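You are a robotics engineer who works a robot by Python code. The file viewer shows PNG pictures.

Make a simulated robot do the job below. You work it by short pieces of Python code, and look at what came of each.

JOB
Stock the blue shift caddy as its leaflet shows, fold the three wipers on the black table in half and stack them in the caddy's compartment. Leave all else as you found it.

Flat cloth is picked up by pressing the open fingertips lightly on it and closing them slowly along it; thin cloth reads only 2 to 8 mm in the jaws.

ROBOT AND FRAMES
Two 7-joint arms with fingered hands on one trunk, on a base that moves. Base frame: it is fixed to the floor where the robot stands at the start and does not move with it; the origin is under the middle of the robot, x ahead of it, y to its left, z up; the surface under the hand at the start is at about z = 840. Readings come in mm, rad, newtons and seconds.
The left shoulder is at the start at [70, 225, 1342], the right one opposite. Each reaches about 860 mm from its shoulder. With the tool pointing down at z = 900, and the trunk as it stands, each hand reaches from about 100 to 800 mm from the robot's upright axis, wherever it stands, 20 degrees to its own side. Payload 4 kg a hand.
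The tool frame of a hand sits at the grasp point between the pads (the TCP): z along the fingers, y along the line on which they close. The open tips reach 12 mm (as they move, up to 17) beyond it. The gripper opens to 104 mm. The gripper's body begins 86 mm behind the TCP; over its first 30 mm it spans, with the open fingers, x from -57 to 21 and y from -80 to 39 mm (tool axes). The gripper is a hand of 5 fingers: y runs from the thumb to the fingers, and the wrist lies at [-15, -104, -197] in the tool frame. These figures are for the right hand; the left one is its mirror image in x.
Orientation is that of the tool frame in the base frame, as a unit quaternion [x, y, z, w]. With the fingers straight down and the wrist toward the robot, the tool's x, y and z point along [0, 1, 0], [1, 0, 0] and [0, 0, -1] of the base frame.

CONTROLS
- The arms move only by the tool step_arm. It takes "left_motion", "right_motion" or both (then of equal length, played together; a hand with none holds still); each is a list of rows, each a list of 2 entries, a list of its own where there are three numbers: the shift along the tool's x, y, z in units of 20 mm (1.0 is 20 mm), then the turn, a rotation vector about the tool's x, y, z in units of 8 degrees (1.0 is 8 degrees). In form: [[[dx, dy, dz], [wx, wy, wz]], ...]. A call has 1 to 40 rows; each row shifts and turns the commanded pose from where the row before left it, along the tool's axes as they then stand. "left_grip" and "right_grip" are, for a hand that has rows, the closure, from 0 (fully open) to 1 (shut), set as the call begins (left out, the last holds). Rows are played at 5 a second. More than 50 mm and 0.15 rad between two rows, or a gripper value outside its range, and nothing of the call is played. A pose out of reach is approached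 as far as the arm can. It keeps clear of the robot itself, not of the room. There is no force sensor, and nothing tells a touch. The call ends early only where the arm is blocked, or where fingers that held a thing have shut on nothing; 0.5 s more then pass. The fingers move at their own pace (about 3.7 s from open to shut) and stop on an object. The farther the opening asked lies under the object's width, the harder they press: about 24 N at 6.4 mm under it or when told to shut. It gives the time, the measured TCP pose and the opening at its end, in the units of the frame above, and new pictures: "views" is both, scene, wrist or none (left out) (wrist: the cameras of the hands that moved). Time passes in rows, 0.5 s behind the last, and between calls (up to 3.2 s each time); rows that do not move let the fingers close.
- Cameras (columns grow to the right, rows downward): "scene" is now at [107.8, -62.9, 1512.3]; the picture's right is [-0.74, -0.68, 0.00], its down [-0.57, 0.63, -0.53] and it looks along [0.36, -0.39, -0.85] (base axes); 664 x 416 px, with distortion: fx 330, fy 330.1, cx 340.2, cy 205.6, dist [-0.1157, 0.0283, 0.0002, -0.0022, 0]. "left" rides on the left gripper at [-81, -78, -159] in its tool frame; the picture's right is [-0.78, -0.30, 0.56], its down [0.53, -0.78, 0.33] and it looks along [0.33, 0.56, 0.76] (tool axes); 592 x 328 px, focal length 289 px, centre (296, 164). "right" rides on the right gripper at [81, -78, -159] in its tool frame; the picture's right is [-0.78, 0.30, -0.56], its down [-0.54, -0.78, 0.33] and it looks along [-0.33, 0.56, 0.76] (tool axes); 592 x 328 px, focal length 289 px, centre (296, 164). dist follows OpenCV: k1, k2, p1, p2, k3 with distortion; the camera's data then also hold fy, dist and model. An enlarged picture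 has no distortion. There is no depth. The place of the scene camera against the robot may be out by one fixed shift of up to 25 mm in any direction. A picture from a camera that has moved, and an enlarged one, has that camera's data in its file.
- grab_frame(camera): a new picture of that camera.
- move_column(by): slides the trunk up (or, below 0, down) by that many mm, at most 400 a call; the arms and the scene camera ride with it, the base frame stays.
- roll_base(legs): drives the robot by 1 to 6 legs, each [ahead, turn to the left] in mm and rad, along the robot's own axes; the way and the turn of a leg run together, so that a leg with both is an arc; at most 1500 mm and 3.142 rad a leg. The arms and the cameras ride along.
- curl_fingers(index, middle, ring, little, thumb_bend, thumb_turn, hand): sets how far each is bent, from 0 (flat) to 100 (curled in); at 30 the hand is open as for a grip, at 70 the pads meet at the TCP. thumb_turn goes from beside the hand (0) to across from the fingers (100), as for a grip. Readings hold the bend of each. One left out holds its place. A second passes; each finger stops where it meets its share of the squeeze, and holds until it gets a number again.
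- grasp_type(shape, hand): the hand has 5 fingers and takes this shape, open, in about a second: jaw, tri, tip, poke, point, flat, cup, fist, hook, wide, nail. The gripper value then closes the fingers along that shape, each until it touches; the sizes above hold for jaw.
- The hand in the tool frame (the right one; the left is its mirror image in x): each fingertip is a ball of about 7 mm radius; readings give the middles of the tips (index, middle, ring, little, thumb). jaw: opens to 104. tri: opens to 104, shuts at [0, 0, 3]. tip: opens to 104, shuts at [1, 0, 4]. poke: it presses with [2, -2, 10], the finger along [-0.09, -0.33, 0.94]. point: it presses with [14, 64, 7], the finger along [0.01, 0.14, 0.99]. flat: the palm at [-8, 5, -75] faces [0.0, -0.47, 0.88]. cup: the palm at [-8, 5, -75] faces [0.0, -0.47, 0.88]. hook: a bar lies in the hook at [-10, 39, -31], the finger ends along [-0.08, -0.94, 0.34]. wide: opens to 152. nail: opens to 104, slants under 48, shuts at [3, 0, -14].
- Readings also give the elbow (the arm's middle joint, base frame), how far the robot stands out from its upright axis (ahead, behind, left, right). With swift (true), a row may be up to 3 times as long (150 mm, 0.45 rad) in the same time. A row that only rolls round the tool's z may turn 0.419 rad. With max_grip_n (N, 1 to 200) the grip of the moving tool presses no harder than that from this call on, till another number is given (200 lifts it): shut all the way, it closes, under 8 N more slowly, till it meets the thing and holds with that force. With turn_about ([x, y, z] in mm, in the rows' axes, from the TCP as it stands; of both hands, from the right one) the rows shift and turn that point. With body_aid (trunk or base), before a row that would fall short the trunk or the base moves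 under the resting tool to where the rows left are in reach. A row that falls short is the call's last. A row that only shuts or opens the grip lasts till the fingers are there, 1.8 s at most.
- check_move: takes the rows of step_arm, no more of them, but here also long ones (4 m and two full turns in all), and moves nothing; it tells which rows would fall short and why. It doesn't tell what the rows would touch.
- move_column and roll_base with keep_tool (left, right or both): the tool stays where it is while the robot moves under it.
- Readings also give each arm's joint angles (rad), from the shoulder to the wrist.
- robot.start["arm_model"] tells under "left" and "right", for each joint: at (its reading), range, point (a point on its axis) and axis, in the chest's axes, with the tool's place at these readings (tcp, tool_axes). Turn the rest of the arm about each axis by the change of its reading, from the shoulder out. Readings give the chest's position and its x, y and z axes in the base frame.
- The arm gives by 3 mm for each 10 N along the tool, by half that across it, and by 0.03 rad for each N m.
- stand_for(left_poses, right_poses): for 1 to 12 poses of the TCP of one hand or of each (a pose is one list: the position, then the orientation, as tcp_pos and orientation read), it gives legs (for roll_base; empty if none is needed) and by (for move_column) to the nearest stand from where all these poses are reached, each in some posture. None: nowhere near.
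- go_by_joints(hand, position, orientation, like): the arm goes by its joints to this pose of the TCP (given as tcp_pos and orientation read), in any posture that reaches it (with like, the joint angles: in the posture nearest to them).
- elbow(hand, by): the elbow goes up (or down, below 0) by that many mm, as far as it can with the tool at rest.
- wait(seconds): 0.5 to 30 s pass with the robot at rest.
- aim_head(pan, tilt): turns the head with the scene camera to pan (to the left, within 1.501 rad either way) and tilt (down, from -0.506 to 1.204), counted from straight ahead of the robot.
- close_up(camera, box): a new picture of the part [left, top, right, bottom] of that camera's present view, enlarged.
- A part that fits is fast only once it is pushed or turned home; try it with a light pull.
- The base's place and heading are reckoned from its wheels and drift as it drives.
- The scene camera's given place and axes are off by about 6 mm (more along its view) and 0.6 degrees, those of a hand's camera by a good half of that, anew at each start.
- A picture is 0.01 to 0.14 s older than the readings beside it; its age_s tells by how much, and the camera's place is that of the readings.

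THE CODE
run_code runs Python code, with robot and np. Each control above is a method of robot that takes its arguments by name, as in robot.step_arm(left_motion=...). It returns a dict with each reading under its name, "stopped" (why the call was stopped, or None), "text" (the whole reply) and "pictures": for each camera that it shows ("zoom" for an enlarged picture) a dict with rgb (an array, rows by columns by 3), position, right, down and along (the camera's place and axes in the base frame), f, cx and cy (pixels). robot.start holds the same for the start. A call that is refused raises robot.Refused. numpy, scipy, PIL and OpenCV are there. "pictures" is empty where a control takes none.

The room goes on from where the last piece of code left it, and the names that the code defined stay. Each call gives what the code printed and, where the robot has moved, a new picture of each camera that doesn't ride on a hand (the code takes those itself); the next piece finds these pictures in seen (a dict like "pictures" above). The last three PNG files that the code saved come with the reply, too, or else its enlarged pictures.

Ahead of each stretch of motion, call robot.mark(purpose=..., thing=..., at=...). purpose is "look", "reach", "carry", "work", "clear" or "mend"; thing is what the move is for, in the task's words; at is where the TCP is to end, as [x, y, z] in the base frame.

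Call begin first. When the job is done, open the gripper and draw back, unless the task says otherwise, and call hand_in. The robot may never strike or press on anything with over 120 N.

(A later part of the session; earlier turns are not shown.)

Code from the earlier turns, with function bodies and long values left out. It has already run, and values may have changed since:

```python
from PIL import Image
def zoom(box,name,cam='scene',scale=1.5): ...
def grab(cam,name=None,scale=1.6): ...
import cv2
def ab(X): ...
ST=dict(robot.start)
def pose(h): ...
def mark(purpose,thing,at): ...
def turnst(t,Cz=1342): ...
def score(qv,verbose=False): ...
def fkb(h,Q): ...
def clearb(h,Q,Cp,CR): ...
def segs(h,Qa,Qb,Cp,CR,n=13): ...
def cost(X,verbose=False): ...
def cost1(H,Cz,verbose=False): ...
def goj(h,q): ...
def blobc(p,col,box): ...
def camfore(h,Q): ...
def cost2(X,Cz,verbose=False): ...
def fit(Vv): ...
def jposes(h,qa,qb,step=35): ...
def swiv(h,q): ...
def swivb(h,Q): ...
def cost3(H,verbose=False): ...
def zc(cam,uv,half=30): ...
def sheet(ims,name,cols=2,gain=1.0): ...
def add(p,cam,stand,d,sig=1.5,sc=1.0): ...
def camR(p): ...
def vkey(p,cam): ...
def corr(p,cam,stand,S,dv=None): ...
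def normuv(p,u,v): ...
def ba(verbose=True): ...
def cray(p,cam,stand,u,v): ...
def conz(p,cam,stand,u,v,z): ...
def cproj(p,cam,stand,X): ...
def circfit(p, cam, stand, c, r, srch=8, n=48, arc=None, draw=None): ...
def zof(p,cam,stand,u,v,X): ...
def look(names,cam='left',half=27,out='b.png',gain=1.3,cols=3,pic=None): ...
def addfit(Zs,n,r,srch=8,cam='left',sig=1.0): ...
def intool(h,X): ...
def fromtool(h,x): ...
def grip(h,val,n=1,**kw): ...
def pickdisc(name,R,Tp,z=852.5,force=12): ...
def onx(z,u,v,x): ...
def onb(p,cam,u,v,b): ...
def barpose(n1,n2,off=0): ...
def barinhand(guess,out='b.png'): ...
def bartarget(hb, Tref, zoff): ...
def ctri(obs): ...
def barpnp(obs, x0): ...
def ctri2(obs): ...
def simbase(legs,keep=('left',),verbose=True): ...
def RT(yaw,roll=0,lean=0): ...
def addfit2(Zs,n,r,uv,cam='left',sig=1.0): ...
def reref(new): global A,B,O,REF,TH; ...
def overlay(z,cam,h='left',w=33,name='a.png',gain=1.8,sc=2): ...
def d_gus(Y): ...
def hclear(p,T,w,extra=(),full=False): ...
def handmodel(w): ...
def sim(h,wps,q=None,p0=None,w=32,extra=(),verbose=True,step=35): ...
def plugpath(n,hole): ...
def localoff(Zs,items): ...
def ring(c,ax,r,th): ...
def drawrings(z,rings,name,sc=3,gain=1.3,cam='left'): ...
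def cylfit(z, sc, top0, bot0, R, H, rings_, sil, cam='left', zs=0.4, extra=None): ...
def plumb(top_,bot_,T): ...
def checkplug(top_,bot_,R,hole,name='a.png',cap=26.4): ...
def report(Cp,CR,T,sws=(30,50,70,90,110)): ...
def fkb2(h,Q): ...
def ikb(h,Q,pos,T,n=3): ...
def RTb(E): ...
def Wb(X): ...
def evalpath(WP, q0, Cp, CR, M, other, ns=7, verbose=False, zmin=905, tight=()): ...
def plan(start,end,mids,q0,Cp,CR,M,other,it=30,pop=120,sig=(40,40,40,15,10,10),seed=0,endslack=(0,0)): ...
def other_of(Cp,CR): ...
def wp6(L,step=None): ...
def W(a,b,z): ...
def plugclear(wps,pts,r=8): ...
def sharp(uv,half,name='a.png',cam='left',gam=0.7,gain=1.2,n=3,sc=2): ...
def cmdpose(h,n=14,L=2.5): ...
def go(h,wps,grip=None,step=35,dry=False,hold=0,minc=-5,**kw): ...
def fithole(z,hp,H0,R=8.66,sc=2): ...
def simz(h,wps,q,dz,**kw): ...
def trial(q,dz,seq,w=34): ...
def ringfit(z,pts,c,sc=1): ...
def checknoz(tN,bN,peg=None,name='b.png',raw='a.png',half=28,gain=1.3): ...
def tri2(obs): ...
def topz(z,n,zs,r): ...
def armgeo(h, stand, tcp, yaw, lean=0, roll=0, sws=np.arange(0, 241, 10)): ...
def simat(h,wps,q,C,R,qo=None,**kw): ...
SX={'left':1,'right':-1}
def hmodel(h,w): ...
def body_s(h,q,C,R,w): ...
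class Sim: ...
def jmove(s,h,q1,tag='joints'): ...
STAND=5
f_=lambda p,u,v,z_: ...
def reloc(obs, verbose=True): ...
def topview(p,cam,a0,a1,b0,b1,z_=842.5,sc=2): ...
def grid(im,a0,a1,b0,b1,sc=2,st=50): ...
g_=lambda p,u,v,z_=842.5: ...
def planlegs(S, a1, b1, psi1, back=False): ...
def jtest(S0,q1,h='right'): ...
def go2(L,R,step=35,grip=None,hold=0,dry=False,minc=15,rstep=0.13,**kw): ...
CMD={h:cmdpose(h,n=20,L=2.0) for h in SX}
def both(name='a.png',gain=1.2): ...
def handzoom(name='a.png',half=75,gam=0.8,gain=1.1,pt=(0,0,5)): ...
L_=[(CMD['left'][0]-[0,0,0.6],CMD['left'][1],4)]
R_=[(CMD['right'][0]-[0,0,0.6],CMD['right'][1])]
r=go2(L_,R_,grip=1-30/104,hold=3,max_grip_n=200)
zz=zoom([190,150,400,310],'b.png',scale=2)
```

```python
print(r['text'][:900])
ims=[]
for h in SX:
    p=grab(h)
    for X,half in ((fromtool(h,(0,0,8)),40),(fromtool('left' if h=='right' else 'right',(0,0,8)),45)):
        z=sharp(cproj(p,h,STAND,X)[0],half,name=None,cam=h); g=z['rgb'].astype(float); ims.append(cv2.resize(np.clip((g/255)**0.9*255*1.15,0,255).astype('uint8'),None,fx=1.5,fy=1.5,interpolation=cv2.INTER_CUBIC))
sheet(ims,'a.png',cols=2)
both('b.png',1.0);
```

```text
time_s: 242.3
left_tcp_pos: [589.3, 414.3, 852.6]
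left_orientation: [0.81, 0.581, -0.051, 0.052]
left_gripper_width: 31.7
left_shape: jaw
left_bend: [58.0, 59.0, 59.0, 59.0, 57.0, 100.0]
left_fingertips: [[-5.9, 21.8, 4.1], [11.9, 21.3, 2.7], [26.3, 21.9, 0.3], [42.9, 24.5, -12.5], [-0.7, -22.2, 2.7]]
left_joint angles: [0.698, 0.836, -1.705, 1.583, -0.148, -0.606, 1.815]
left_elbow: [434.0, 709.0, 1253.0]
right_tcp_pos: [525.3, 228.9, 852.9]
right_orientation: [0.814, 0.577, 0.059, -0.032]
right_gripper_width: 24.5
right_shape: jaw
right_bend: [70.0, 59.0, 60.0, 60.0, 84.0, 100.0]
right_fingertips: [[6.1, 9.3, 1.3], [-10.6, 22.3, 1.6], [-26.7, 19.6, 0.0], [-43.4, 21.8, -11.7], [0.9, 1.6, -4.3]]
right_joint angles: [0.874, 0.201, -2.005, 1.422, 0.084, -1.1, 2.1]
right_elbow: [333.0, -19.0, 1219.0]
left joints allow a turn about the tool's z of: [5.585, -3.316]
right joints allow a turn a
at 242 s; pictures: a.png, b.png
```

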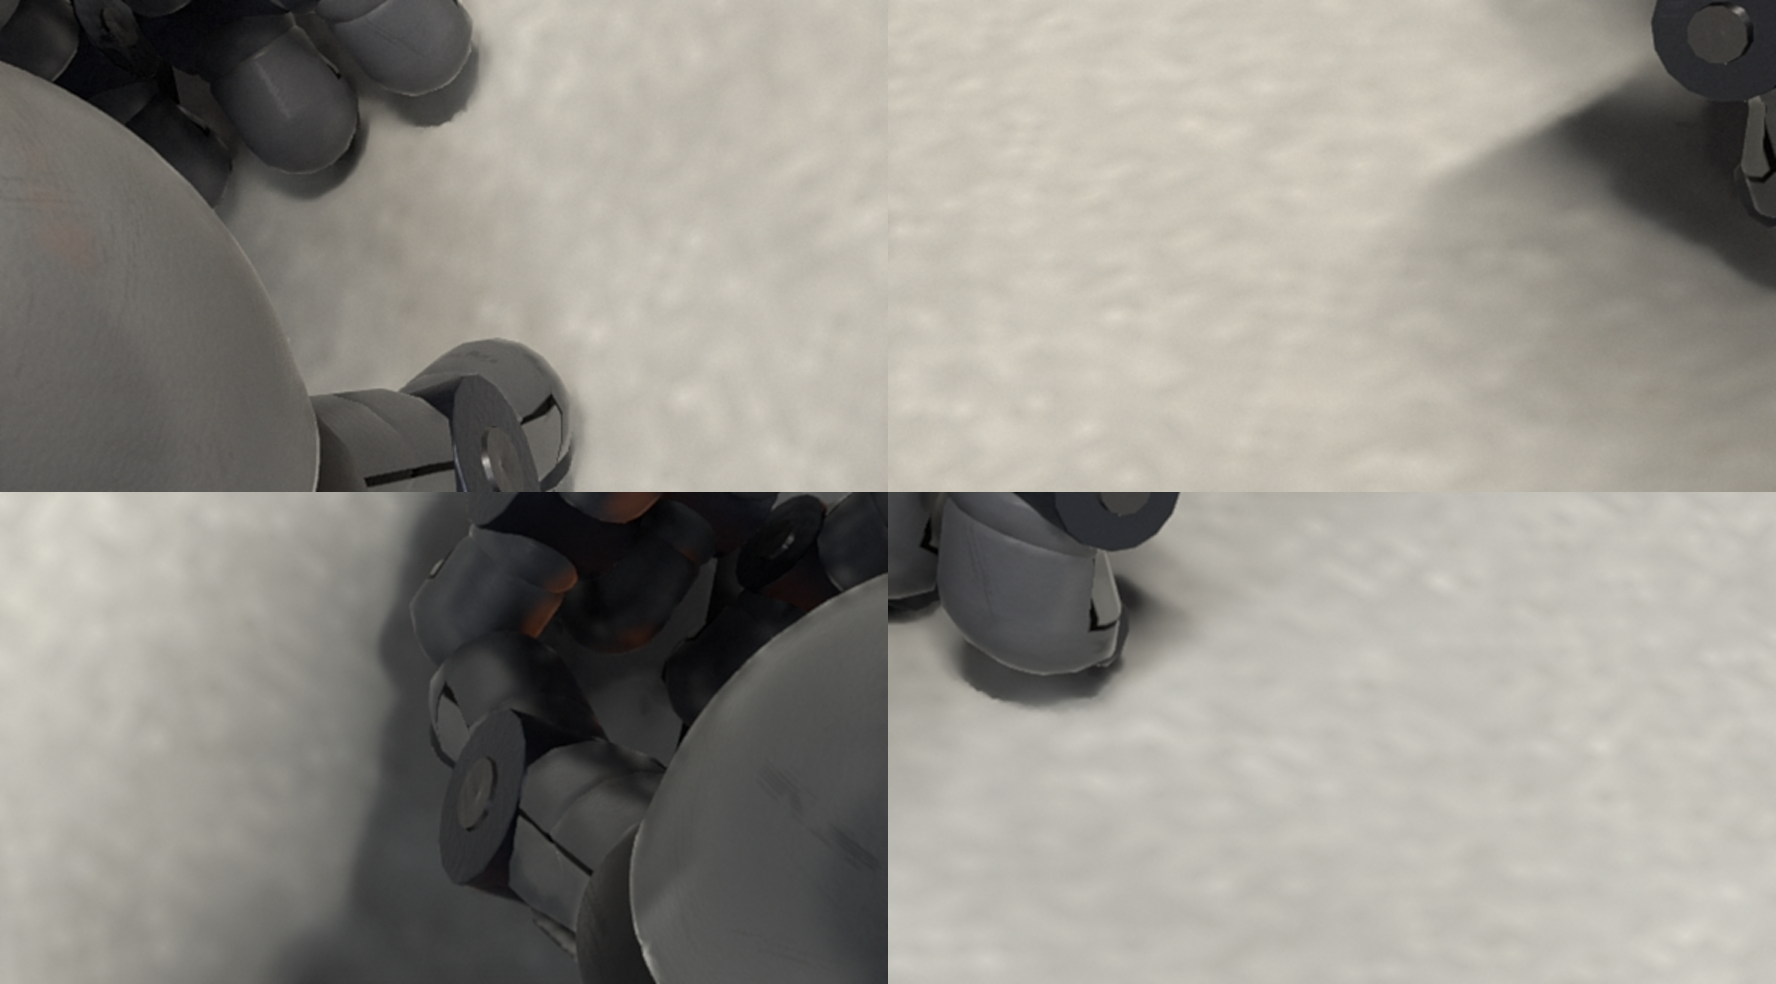

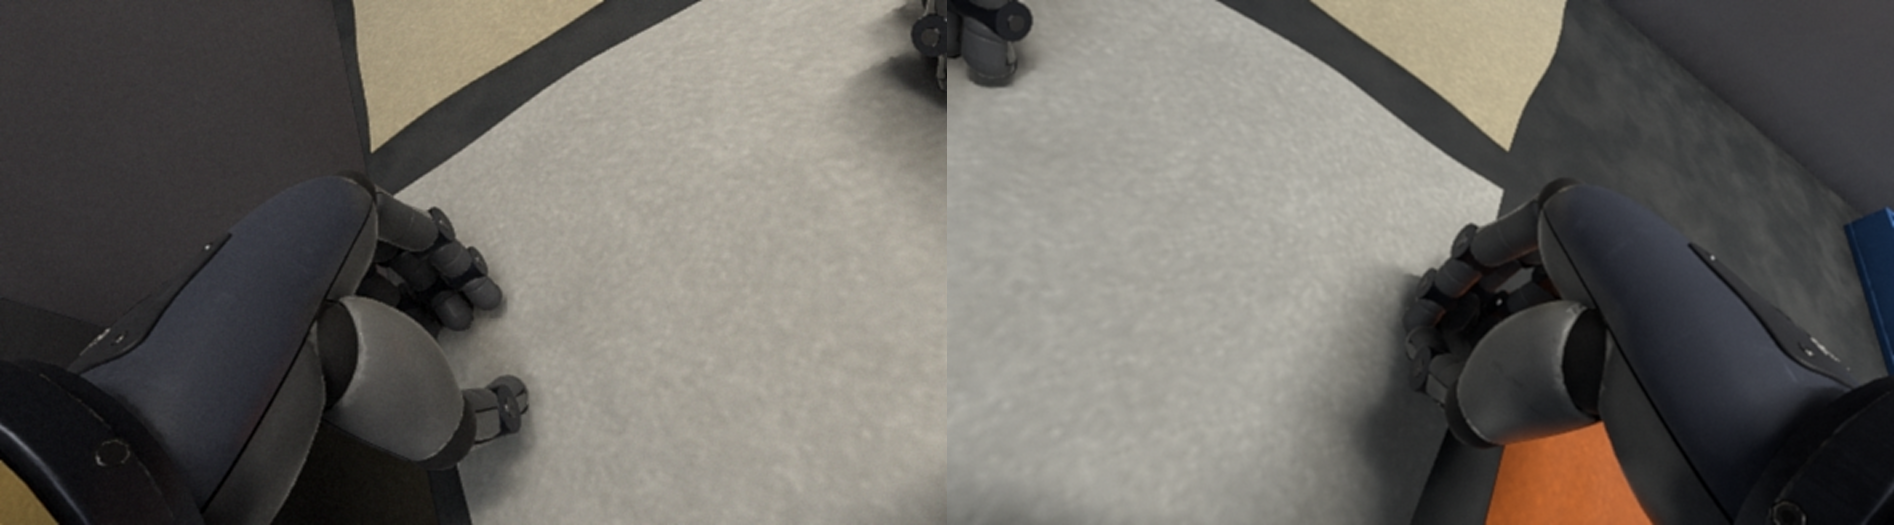

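```python
def avgzoom(cam,X,half,n=6):
    p=grab(cam); return sharp(cproj(p,cam,STAND,X)[0],half,name=None,cam=cam,n=n)
Xc=W(145,70,845)
zl=avgzoom('left',Xc,80); zr=avgzoom('right',Xc,55); zs_=avgzoom('scene',Xc,45)
ims=[]
for z_,c_ in ((zl,'left'),(zr,'right'),(zs_,'scene')):
    t=topview(z_,c_,90,210,10,130,sc=5); g=t.astype('float32').mean(2); hp=g-cv2.GaussianBlur(g,(0,0),25); 
    ims.append(np.vstack([grid(t,90,210,10,130,sc=5,st=20),np.repeat(np.clip(128+hp*12,0,255).astype('uint8')[...,None],3,2)]))
sheet(ims,'a.png',cols=3)
```

```text
at 242 s; pictures: a.png
```

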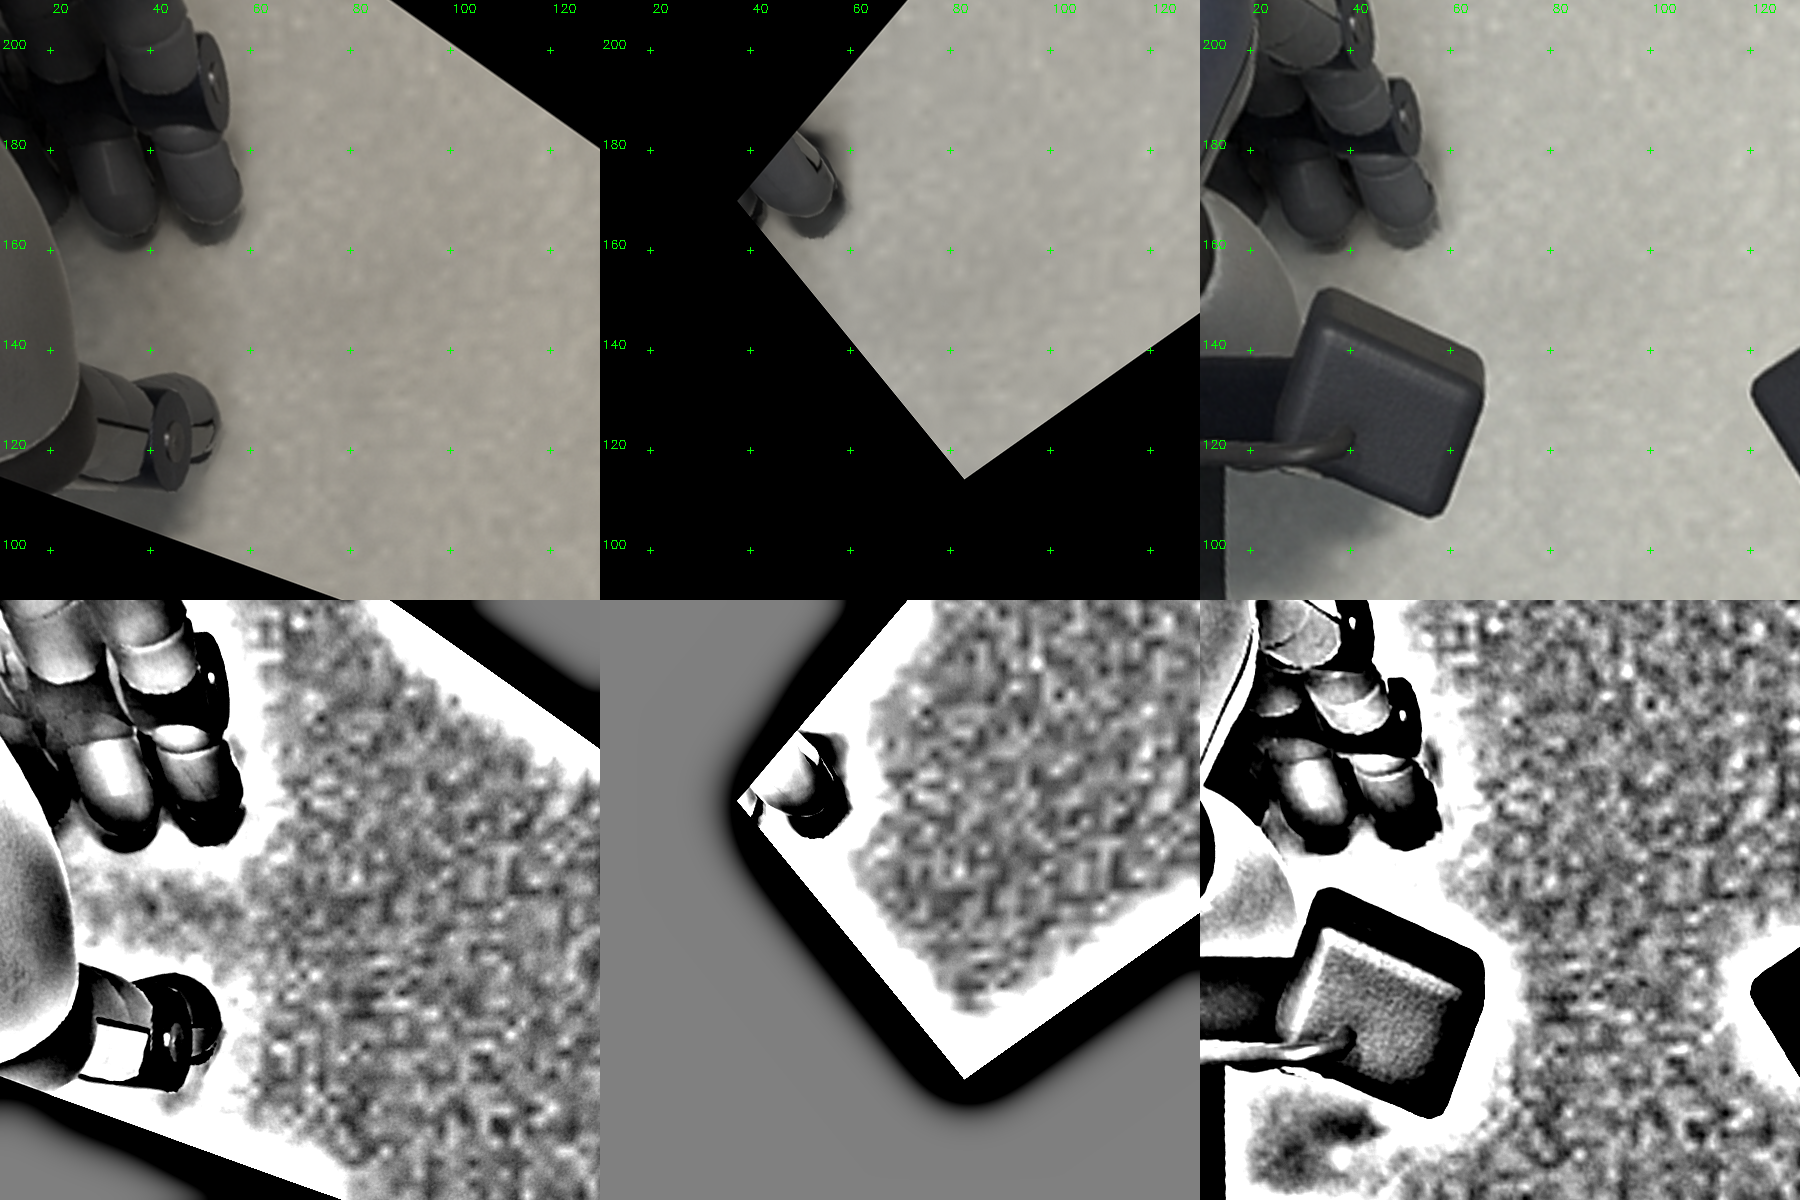

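```python
Xc=W(140,115,845)
zl=avgzoom('left',Xc,70); zr=avgzoom('right',Xc,70)
def hp_(z_,c_,zz,box,sc=3):
    t=topview(z_,c_,*box,z_=zz,sc=sc); g=t.astype('float32').mean(2); m=(t.min(2)>90).astype('float32')
    h_=cv2.GaussianBlur(g*m,(0,0),1.2)/np.maximum(cv2.GaussianBlur(m,(0,0),1.2),1e-3)-cv2.GaussianBlur(g*m,(0,0),8)/np.maximum(cv2.GaussianBlur(m,(0,0),8),1e-3); return h_*cv2.erode(m,np.ones((9,9)))
box=(100,190,70,170); zs=np.arange(836,860,1.0); sc_=[]
for zz in zs:
    a_,b_=hp_(zl,'left',zz,box),hp_(zr,'right',zz,box); best=None
    for da in (-3,-2,-1,0,1,2,3):
        bb=np.roll(b_,da,0); k=(45,21); c_=cv2.blur(a_*bb,k)/np.sqrt(cv2.blur(a_*a_,k)*cv2.blur(bb*bb,k)+1e-3); best=c_ if best is None else np.maximum(best,c_)
    sc_.append(best)
sc_=np.array(sc_); Hm=zs[sc_.argmax(0)]; Cm=sc_.max(0)
for i in range(6,270,12): print(round(190-i/3),[ (int(Hm[i,j]) if Cm[i,j]>0.55 else 0) for j in range(25,300,42)])
```

```text
188 [0, 840, 841, 840, 841, 0, 0]
184 [0, 840, 841, 841, 841, 840, 0]
180 [0, 840, 841, 841, 841, 840, 0]
176 [840, 841, 841, 841, 841, 841, 0]
172 [839, 841, 841, 841, 841, 841, 840]
168 [840, 841, 842, 841, 841, 841, 840]
164 [841, 841, 842, 841, 841, 841, 841]
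160 [841, 841, 842, 841, 841, 841, 841]
156 [841, 841, 842, 841, 841, 841, 841]
152 [841, 841, 842, 841, 841, 841, 841]
148 [841, 841, 842, 841, 841, 841, 841]
144 [841, 842, 842, 841, 841, 841, 841]
140 [842, 842, 842, 842, 841, 841, 841]
136 [841, 843, 842, 841, 841, 841, 841]
132 [841, 843, 842, 841, 841, 841, 842]
128 [841, 843, 842, 842, 842, 842, 841]
124 [842, 843, 842, 842, 842, 842, 841]
120 [0, 843, 841, 842, 842, 842, 0]
116 [0, 843, 842, 842, 842, 842, 0]
112 [0, 843, 841, 841, 842, 842, 0]
108 [0, 843, 842, 842, 842, 0, 0]
104 [0, 843, 842, 842, 0, 0, 0]
at 242 s; pictures: 796_zoom.png, 797_zoom.png, 798_zoom.png
```

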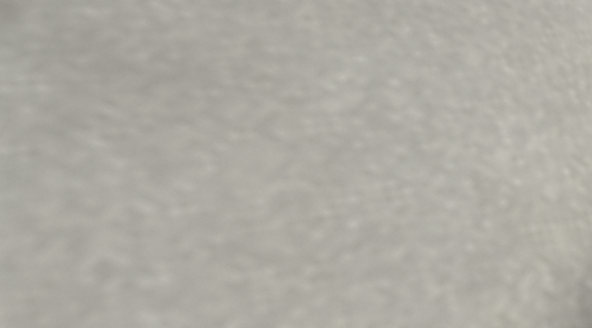

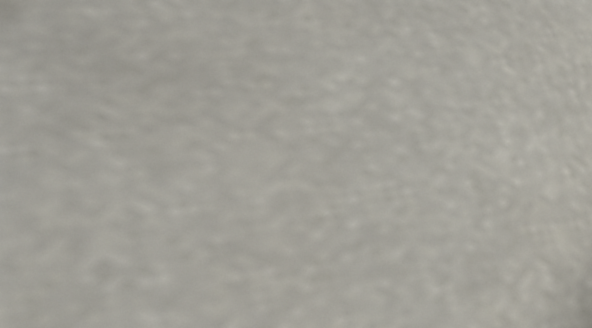

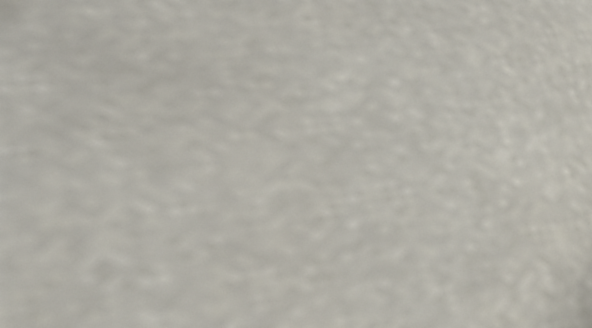

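```python
CMD={h:cmdpose(h,n=20,L=2.0) for h in SX}
def hems(name=None,box=(-20,330,-20,330),zb=[190,150,400,310],cols=(25,45,100,140,200,240,255)):
    zz=zoom(zb,'z.png',scale=1); t=topview(zz,'scene',*box,sc=3)
    if name: Image.fromarray(grid(t.copy(),*box,sc=3)).save(name)
    g=t.astype(float).min(2); out=[]
    for b_ in cols:
        c_=g[:,int((b_-box[2])*3)-2:int((b_-box[2])*3)+3].mean(1); a_=box[1]-np.arange(len(c_))/3; d=np.gradient(cv2.GaussianBlur(c_[:,None],(0,0),1.5)[:,0])
        m1=(a_>215)&(a_<290); m2=(a_>0)&(a_<75); out.append((b_,round(a_[m2][d[m2].argmin()],1),round(a_[m1][d[m1].argmax()],1)))
    print([(b_,float(x),float(y)) for b_,x,y in out])
hems()
p0=CMD['left'][0]
r=go('left',[(p0*[1,1,0]+[0,0,850.5],RT(0.5,6,3),2)])
print(ST['left_fingertips'])
for w_ in (26,22,18):
    r=grip('left',1-w_/104); print(pose('left')[0][2]); hems()
handzoom(half=50)
```

```text
cmd-meas [-0.15, 0.48, -0.56] [-0.18, -0.13, -0.18] res 0.52 20
cmd-meas [0.32, -0.15, 0.42] [-0.19, 0.06, 0.04] res 0.47 20
[(25, 19.3, 265.0), (45, 23.0, 265.7), (100, 24.7, 271.3), (140, 23.0, 274.7), (200, 24.0, 268.3), (240, 19.7, 267.7), (255, 17.7, 268.3)]
predict left 1 rows; leaflet (488, 'cam') wall (402, 'fing') err 0 elbow [-101. -178. 1248.] [0.68, 0.82, -1.7, 1.59, -0.2, -0.65, 1.82]
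left abz [144.6  46.4 853.7] yaw 0.9 tilt 6.6 w 29.6 q [0.69, 0.83, -1.7, 1.6, -0.17, -0.66, 1.81] ((487, 'cam'), (402, 'fing'), array([-101., -178., 1251.])) chest z 1435.9
meas-cmd [-0.8, -0.5, 3.2]
[[-5.9, 21.8, 4.1], [10.9, 23.4, 5.2], [26.3, 21.9, 0.3], [42.9, 24.5, -12.5], [0.5, -25.0, 3.5]]
STOPPED: stopped in row 1 (left hand): the held thing left the tool; the commanded pose is now the measured one
grip 25.5 [[-5.9, 19.4, 3.8], [11.2, 21.1, 4.4], [27.6, 21.1, -0.2], [42.6, 21.7, -12.1], [0.1, -20.9, 2.8]]
853.3
[(25, 19.3, 264.7), (45, 22.7, 265.7), (100, 24.7, 271.3), (140, 23.0, 274.3), (200, 24.0, 268.3), (240, 19.7, 267.7), (255, 17.7, 268.3)]
grip 20.5 [[-6.5, 17.9, 3.7], [10.7, 17.6, 4.3], [28.2, 18.9, 0.2], [43.1, 19.5, -12.3], [-0.5, -17.2, 3.3]]
852.9
[(25, 19.0, 265.0), (45, 22.7, 265.7), (100, 24.3, 271.3), (140, 23.0, 274.7), (200, 24.3, 268.7), (240, 20.3, 267.7), (255, 18.3, 268.3)]
grip 16.0 [[-6.7, 15.0, 4.6], [11.3, 16.6, 4.0], [28.2, 15.7, 0.0], [43.0, 18.0, -12.3], [0.4, -13.7, 3.6]]
852.7
[(25, 19.0, 265.0), (45, 22.7, 265.7), (100, 24.3, 271.3), (140, 23.3, 274.7), (200, 24.3, 268.7), (240, 20.3, 267.3), (255, 18.7, 268.3)]
at 246 s; pictures: scene, z.png, a.png
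```

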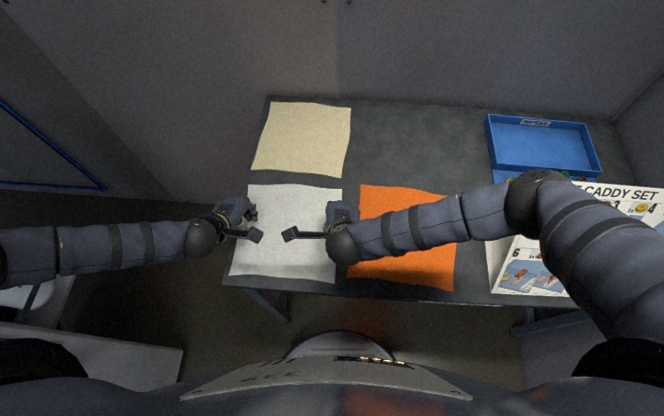

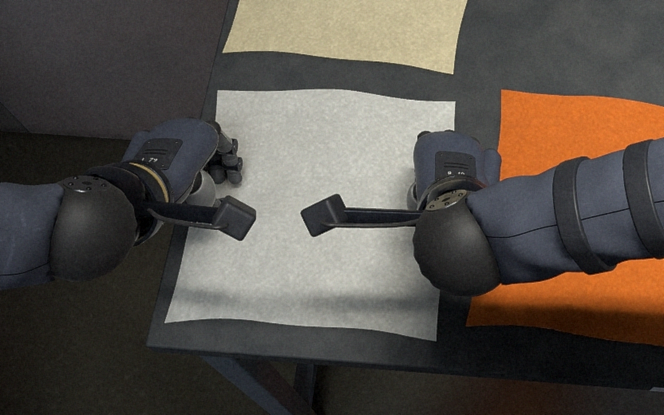

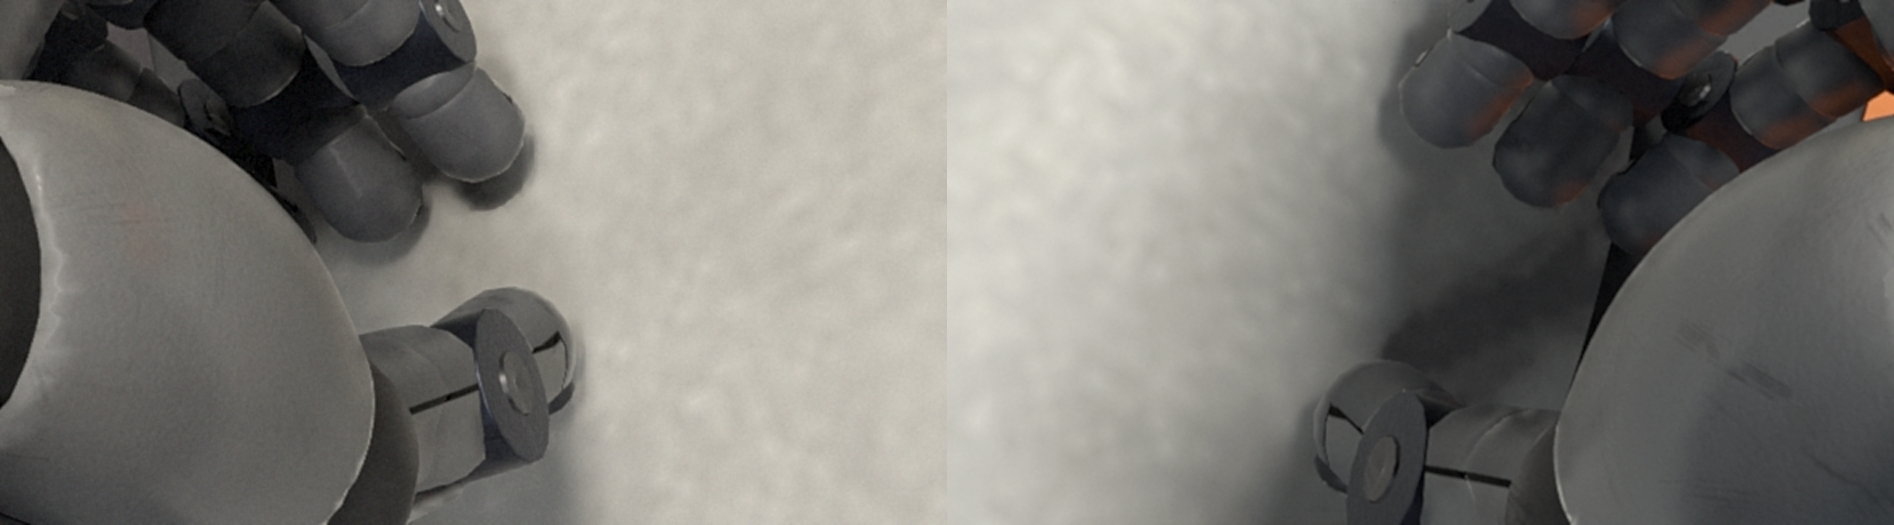

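```python
def enh(z,sc=2,k=6):
    g=np.asarray(z['rgb']).astype('float32'); lo=cv2.GaussianBlur(g,(0,0),30); return cv2.resize(np.clip(lo*0.9+(g-lo)*k,0,255).astype('uint8'),None,fx=sc,fy=sc,interpolation=cv2.INTER_CUBIC)
z1=avgzoom('left',W(135,85,842),40,n=8); Image.fromarray(enh(z1)).save('a.png')
z2=avgzoom('left',W(147,45,843),28,n=8); Image.fromarray(cv2.resize(np.clip((z2['rgb']/255)**0.8*255*1.2,0,255).astype('uint8'),None,fx=2,fy=2,interpolation=cv2.INTER_CUBIC)).save('b.png')
zl=avgzoom('left',W(140,130,842),110,n=8); zr=avgzoom('right',W(140,160,842),110,n=8)
ims=[]
for z_,c_ in ((zl,'left'),(zr,'right')):
    h_=hp_(z_,c_,841.5,(70,230,30,260),sc=4); ims.append(grid(np.repeat(np.clip(128+h_*20,0,255).astype('uint8')[...,None],3,2),70,230,30,260,sc=4,st=20))
sheet(ims,'c.png',cols=2)
```

```text
at 246 s; pictures: a.png, b.png, c.png
```

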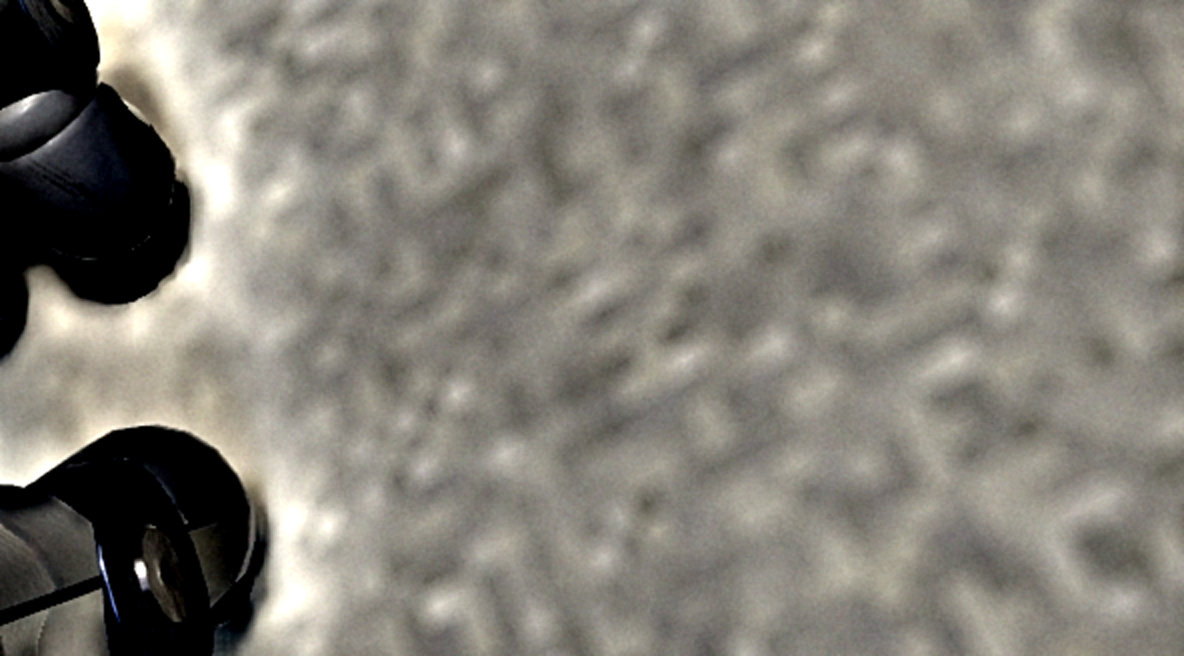

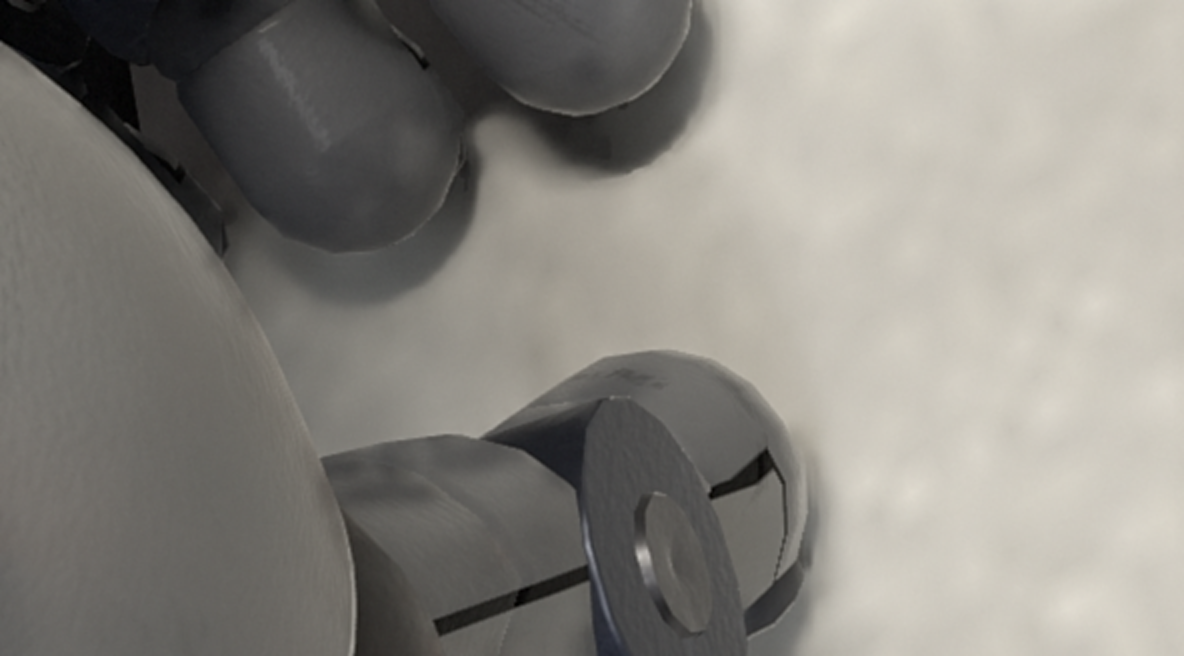

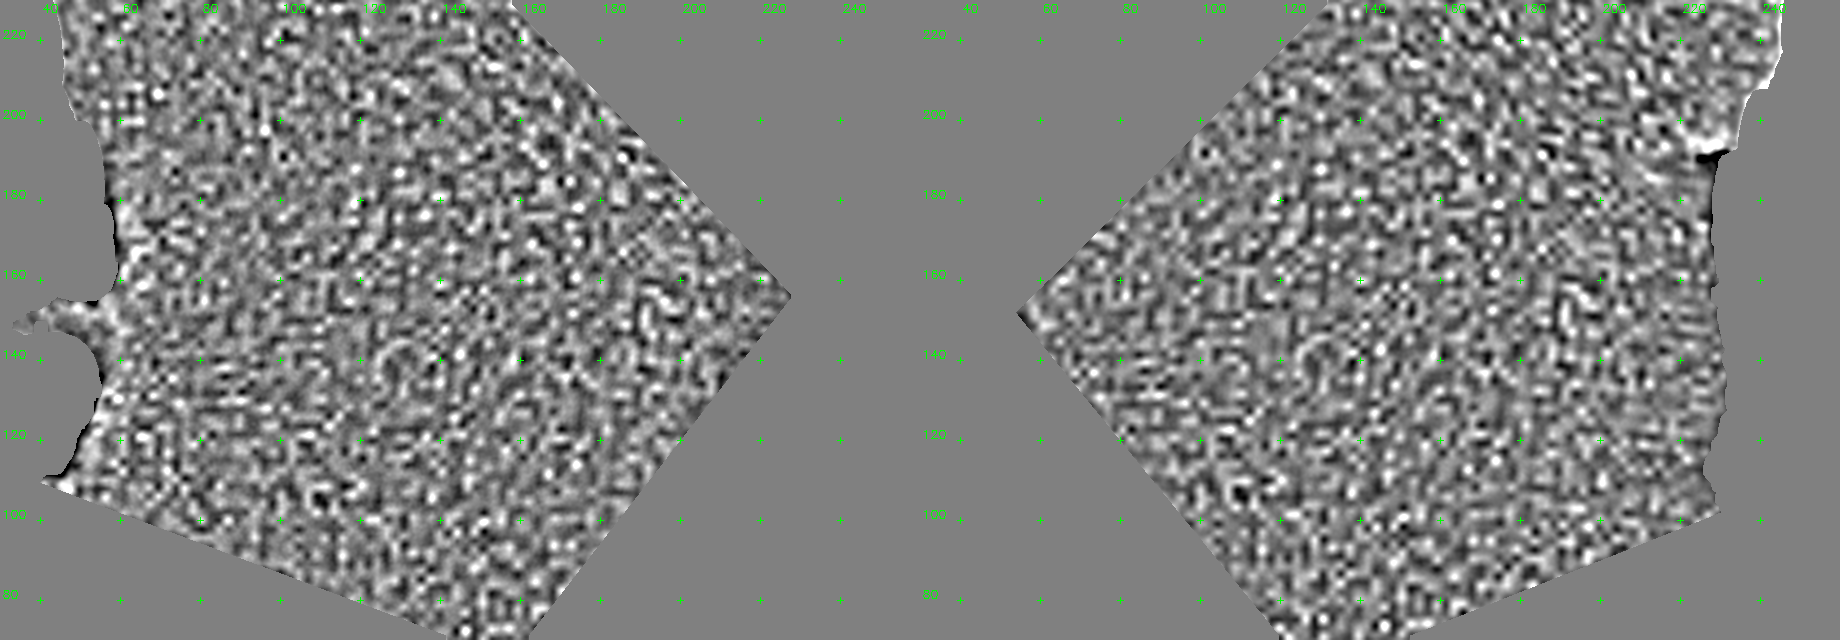

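```python
mark('mend','white wiper',W(145,143,852))
CMD={h:cmdpose(h,n=20,L=2.0) for h in SX}
PL,PRr=[144.5,41],[145.5,246]; OL,OR=[0.5,6,2],[0.5,-6,2]
L_=wp6([[*PL,860,*OL]],8); R_=wp6([[*PRr,860,*OR]])
go2(L_,R_,dry=True)
r=go2(L_,R_)
L_=wp6([[*PL,857,*OL]],8); R_=wp6([[*PRr,857,*OR]])
r=go2(L_,R_,grip=1-88/104,hold=9)
for h in SX: print(h,[ab(fromtool(h,t)).round(1).tolist() for t in ST[h+'_fingertips']])
hems('c.png')
```

```text
cmd-meas [-0.19, 0.41, -0.05] [-0.15, 0.13, 0.02] res 0.62 20
cmd-meas [-0.3, -0.05, 0.02] [-0.12, -0.01, -0.21] res 0.40 20
2 rows; predicted {'left': ([498, 400, 25, 203, 85, 31, 105], 102, [0.71, 0.85, -1.71, 1.62, -0.14, -0.65, 1.78]), 'right': ([121, 395, 25, 147, 55, 47, 55], 85, [0.88, 0.2, -2.01, 1.46, 0.08, -1.15, 2.09])} err 0
every row is in reach
left fingertips at the last pose, as now bent (base frame): [[603.0, 408.0, 857.0], [609.0, 425.0, 855.0], [614.0, 440.0, 857.0], [621.0, 455.0, 868.0], [576.0, 424.0, 856.0]]
right fingertips at the last pose, as now bent (base frame): [[545.0, 225.0, 857.0], [540.0, 209.0, 856.0], [535.0, 194.0, 858.0], [531.0, 177.0, 868.0], [501.0, 234.0, 856.0]]
2 rows; predicted {'left': ([498, 400, 25, 203, 85, 31, 105], 102, [0.71, 0.85, -1.71, 1.62, -0.14, -0.65, 1.78]), 'right': ([121, 395, 25, 147, 55, 47, 55], 85, [0.88, 0.2, -2.01, 1.46, 0.08, -1.15, 2.09])} err 0
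left [144.5, 40.6, 859.4] w 17.9 sw 102 [0.7, 0.85, -1.71, 1.62, -0.15, -0.65, 1.78] meas-cmd [0.2, 0.3, -0.6] [[-6.7, 15.0, 4.6], [12.1, 15.7, 5.0], [28.2, 15.7, 0.0], [43.0, 18.0, -12.3], [0.0, -16.9, 4.0]]
right [145.6, 245.2, 860.0] w 31.5 sw 85 [0.88, 0.21, -2.01, 1.46, 0.08, -1.14, 2.09] meas-cmd [0.4, 0.7, 0.0] [[6.6, 21.9, 3.8], [-10.7, 21.8, 4.1], [-27.0, 22.2, 0.5], [-42.9, 24.7, -12.1], [-0.1, -22.9, 3.2]]
10 rows; predicted {'left': ([498, 382, 25, 203, 86, 31, 105], 101, [0.7, 0.85, -1.71, 1.61, -0.15, -0.65, 1.78]), 'right': ([121, 381, 25, 146, 55, 47, 56], 85, [0.88, 0.2, -2.01, 1.44, 0.08, -1.14, 2.09])} err 0
left [145.1, 41.5, 856.7] w 89.5 sw 102 [0.7, 0.84, -1.71, 1.61, -0.16, -0.64, 1.79] meas-cmd [0.4, -0.7, -0.3] [[-6.0, 50.5, 3.4], [11.0, 51.9, 4.1], [28.0, 51.5, 0.4], [42.6, 50.8, -15.9], [-0.4, -52.0, 2.7]]
right [145.8, 245.7, 857.0] w 86.8 sw 85 [0.88, 0.2, -2.01, 1.44, 0.08, -1.13, 2.09] meas-cmd [0.4, 0.1, 0.0] [[5.7, 50.7, 3.7], [-11.3, 51.3, 3.8], [-27.0, 51.3, -0.1], [-42.5, 51.2, -16.3], [0.4, -52.5, 3.2]]
left [[195.7, 47.5, 855.8], [197.1, 30.6, 853.4], [196.5, 13.3, 855.2], [195.1, -2.9, 869.8], [93.2, 42.6, 852.1]]
right [[196.6, 239.1, 855.6], [197.4, 256.0, 853.6], [197.5, 272.0, 855.7], [197.2, 289.2, 870.0], [93.5, 245.6, 852.2]]
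[(25, 19.0, 265.3), (45, 22.7, 265.7), (100, 24.7, 271.7), (140, 23.3, 274.7), (200, 24.3, 268.7), (240, 20.3, 267.7), (255, 18.7, 268.3)]
at 250 s; pictures: scene, z.png, c.png
```

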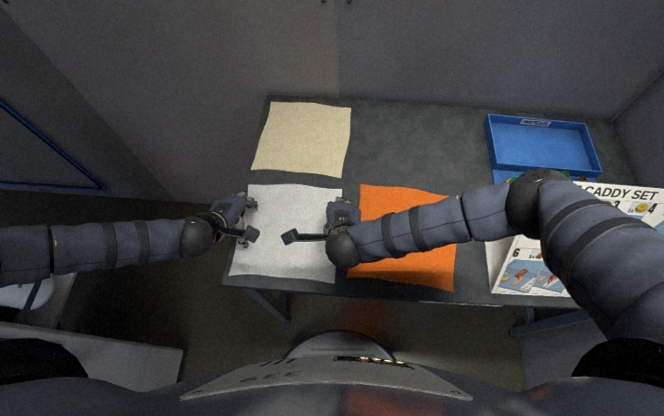

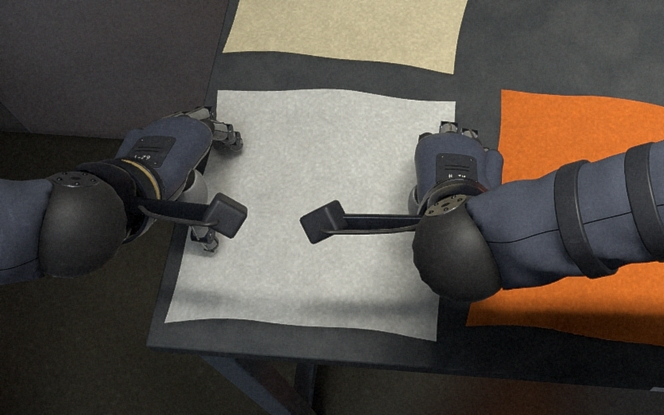

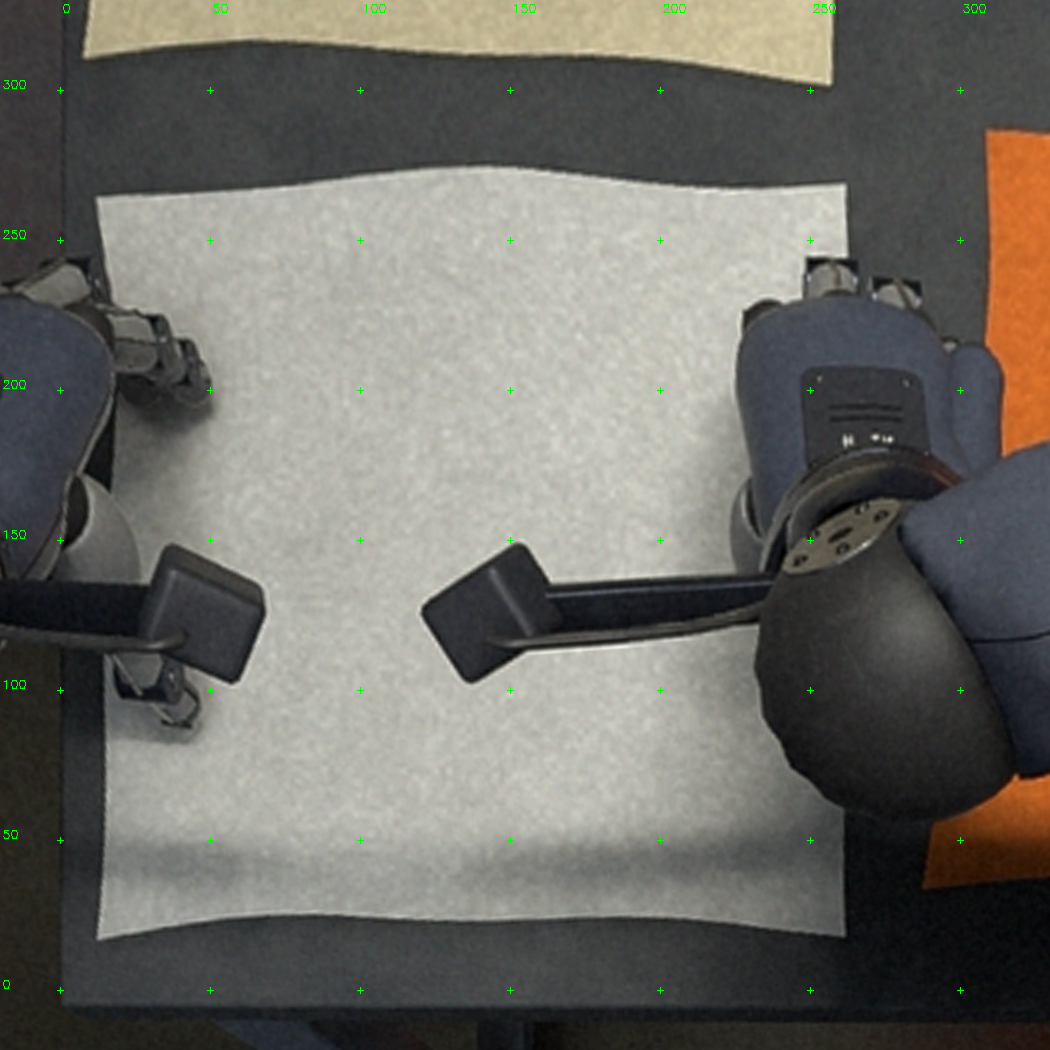

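```python
mark('work','white wiper',W(145,143,852))
OL,OR=[0.5,6,1.5],[0.5,-6,1.5]
L_=wp6([[*PL,852,*OL]],8); R_=wp6([[*PRr,852,*OR]])
r=go2(L_,R_,grip=1.0,hold=24,max_grip_n=7)
for h in SX: print(h,ST[h+'_bend'],[ab(fromtool(h,t)).round(1).tolist() for t in ST[h+'_fingertips']])
hems('c.png'); both('a.png',1.1);
```

```text
25 rows; predicted {'left': ([498, 404, 25, 204, 85, 30, 106], 102, [0.7, 0.84, -1.71, 1.59, -0.14, -0.64, 1.78]), 'right': ([122, 403, 25, 146, 56, 46, 57], 85, [0.87, 0.2, -2.01, 1.42, 0.08, -1.13, 2.09])} err 0
left [144.1, 41.4, 852.7] w 8.6 sw 101 [0.7, 0.83, -1.71, 1.59, -0.14, -0.64, 1.78] meas-cmd [-0.5, -0.2, 0.7] [[-6.5, -2.0, 2.1], [10.8, 6.3, 3.1], [26.7, 0.6, 0.1], [43.1, 43.0, -13.4], [0.6, -17.1, 2.1]]
right [144.9, 244.7, 853.5] w 6.1 sw 84 [0.87, 0.2, -2.01, 1.43, 0.08, -1.12, 2.08] meas-cmd [-0.1, 1.4, 1.5] [[6.1, 2.8, 4.2], [-10.3, 27.4, 4.0], [-27.4, 8.7, -0.5], [-42.9, 43.1, -12.8], [-1.9, -9.1, 4.1]]
left [72.0, 70.0, 72.0, 44.0, 62.0, 100.0] [[142.1, 48.0, 851.2], [150.4, 30.9, 848.7], [144.6, 14.8, 850.0], [186.6, -3.1, 863.0], [127.0, 41.0, 850.1]]
right [69.0, 54.0, 69.0, 44.0, 72.0, 100.0] [[147.7, 238.1, 850.1], [172.6, 254.1, 849.1], [154.1, 271.9, 851.2], [188.5, 288.1, 862.7], [136.0, 246.3, 849.0]]
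[(25, 49.3, 220.3), (45, 52.7, 223.0), (100, 54.7, 236.0), (140, 54.0, 242.3), (200, 56.3, 242.3), (240, 53.7, 246.3), (255, 52.3, 228.3)]
at 255 s; pictures: scene, z.png, c.png, a.png
```

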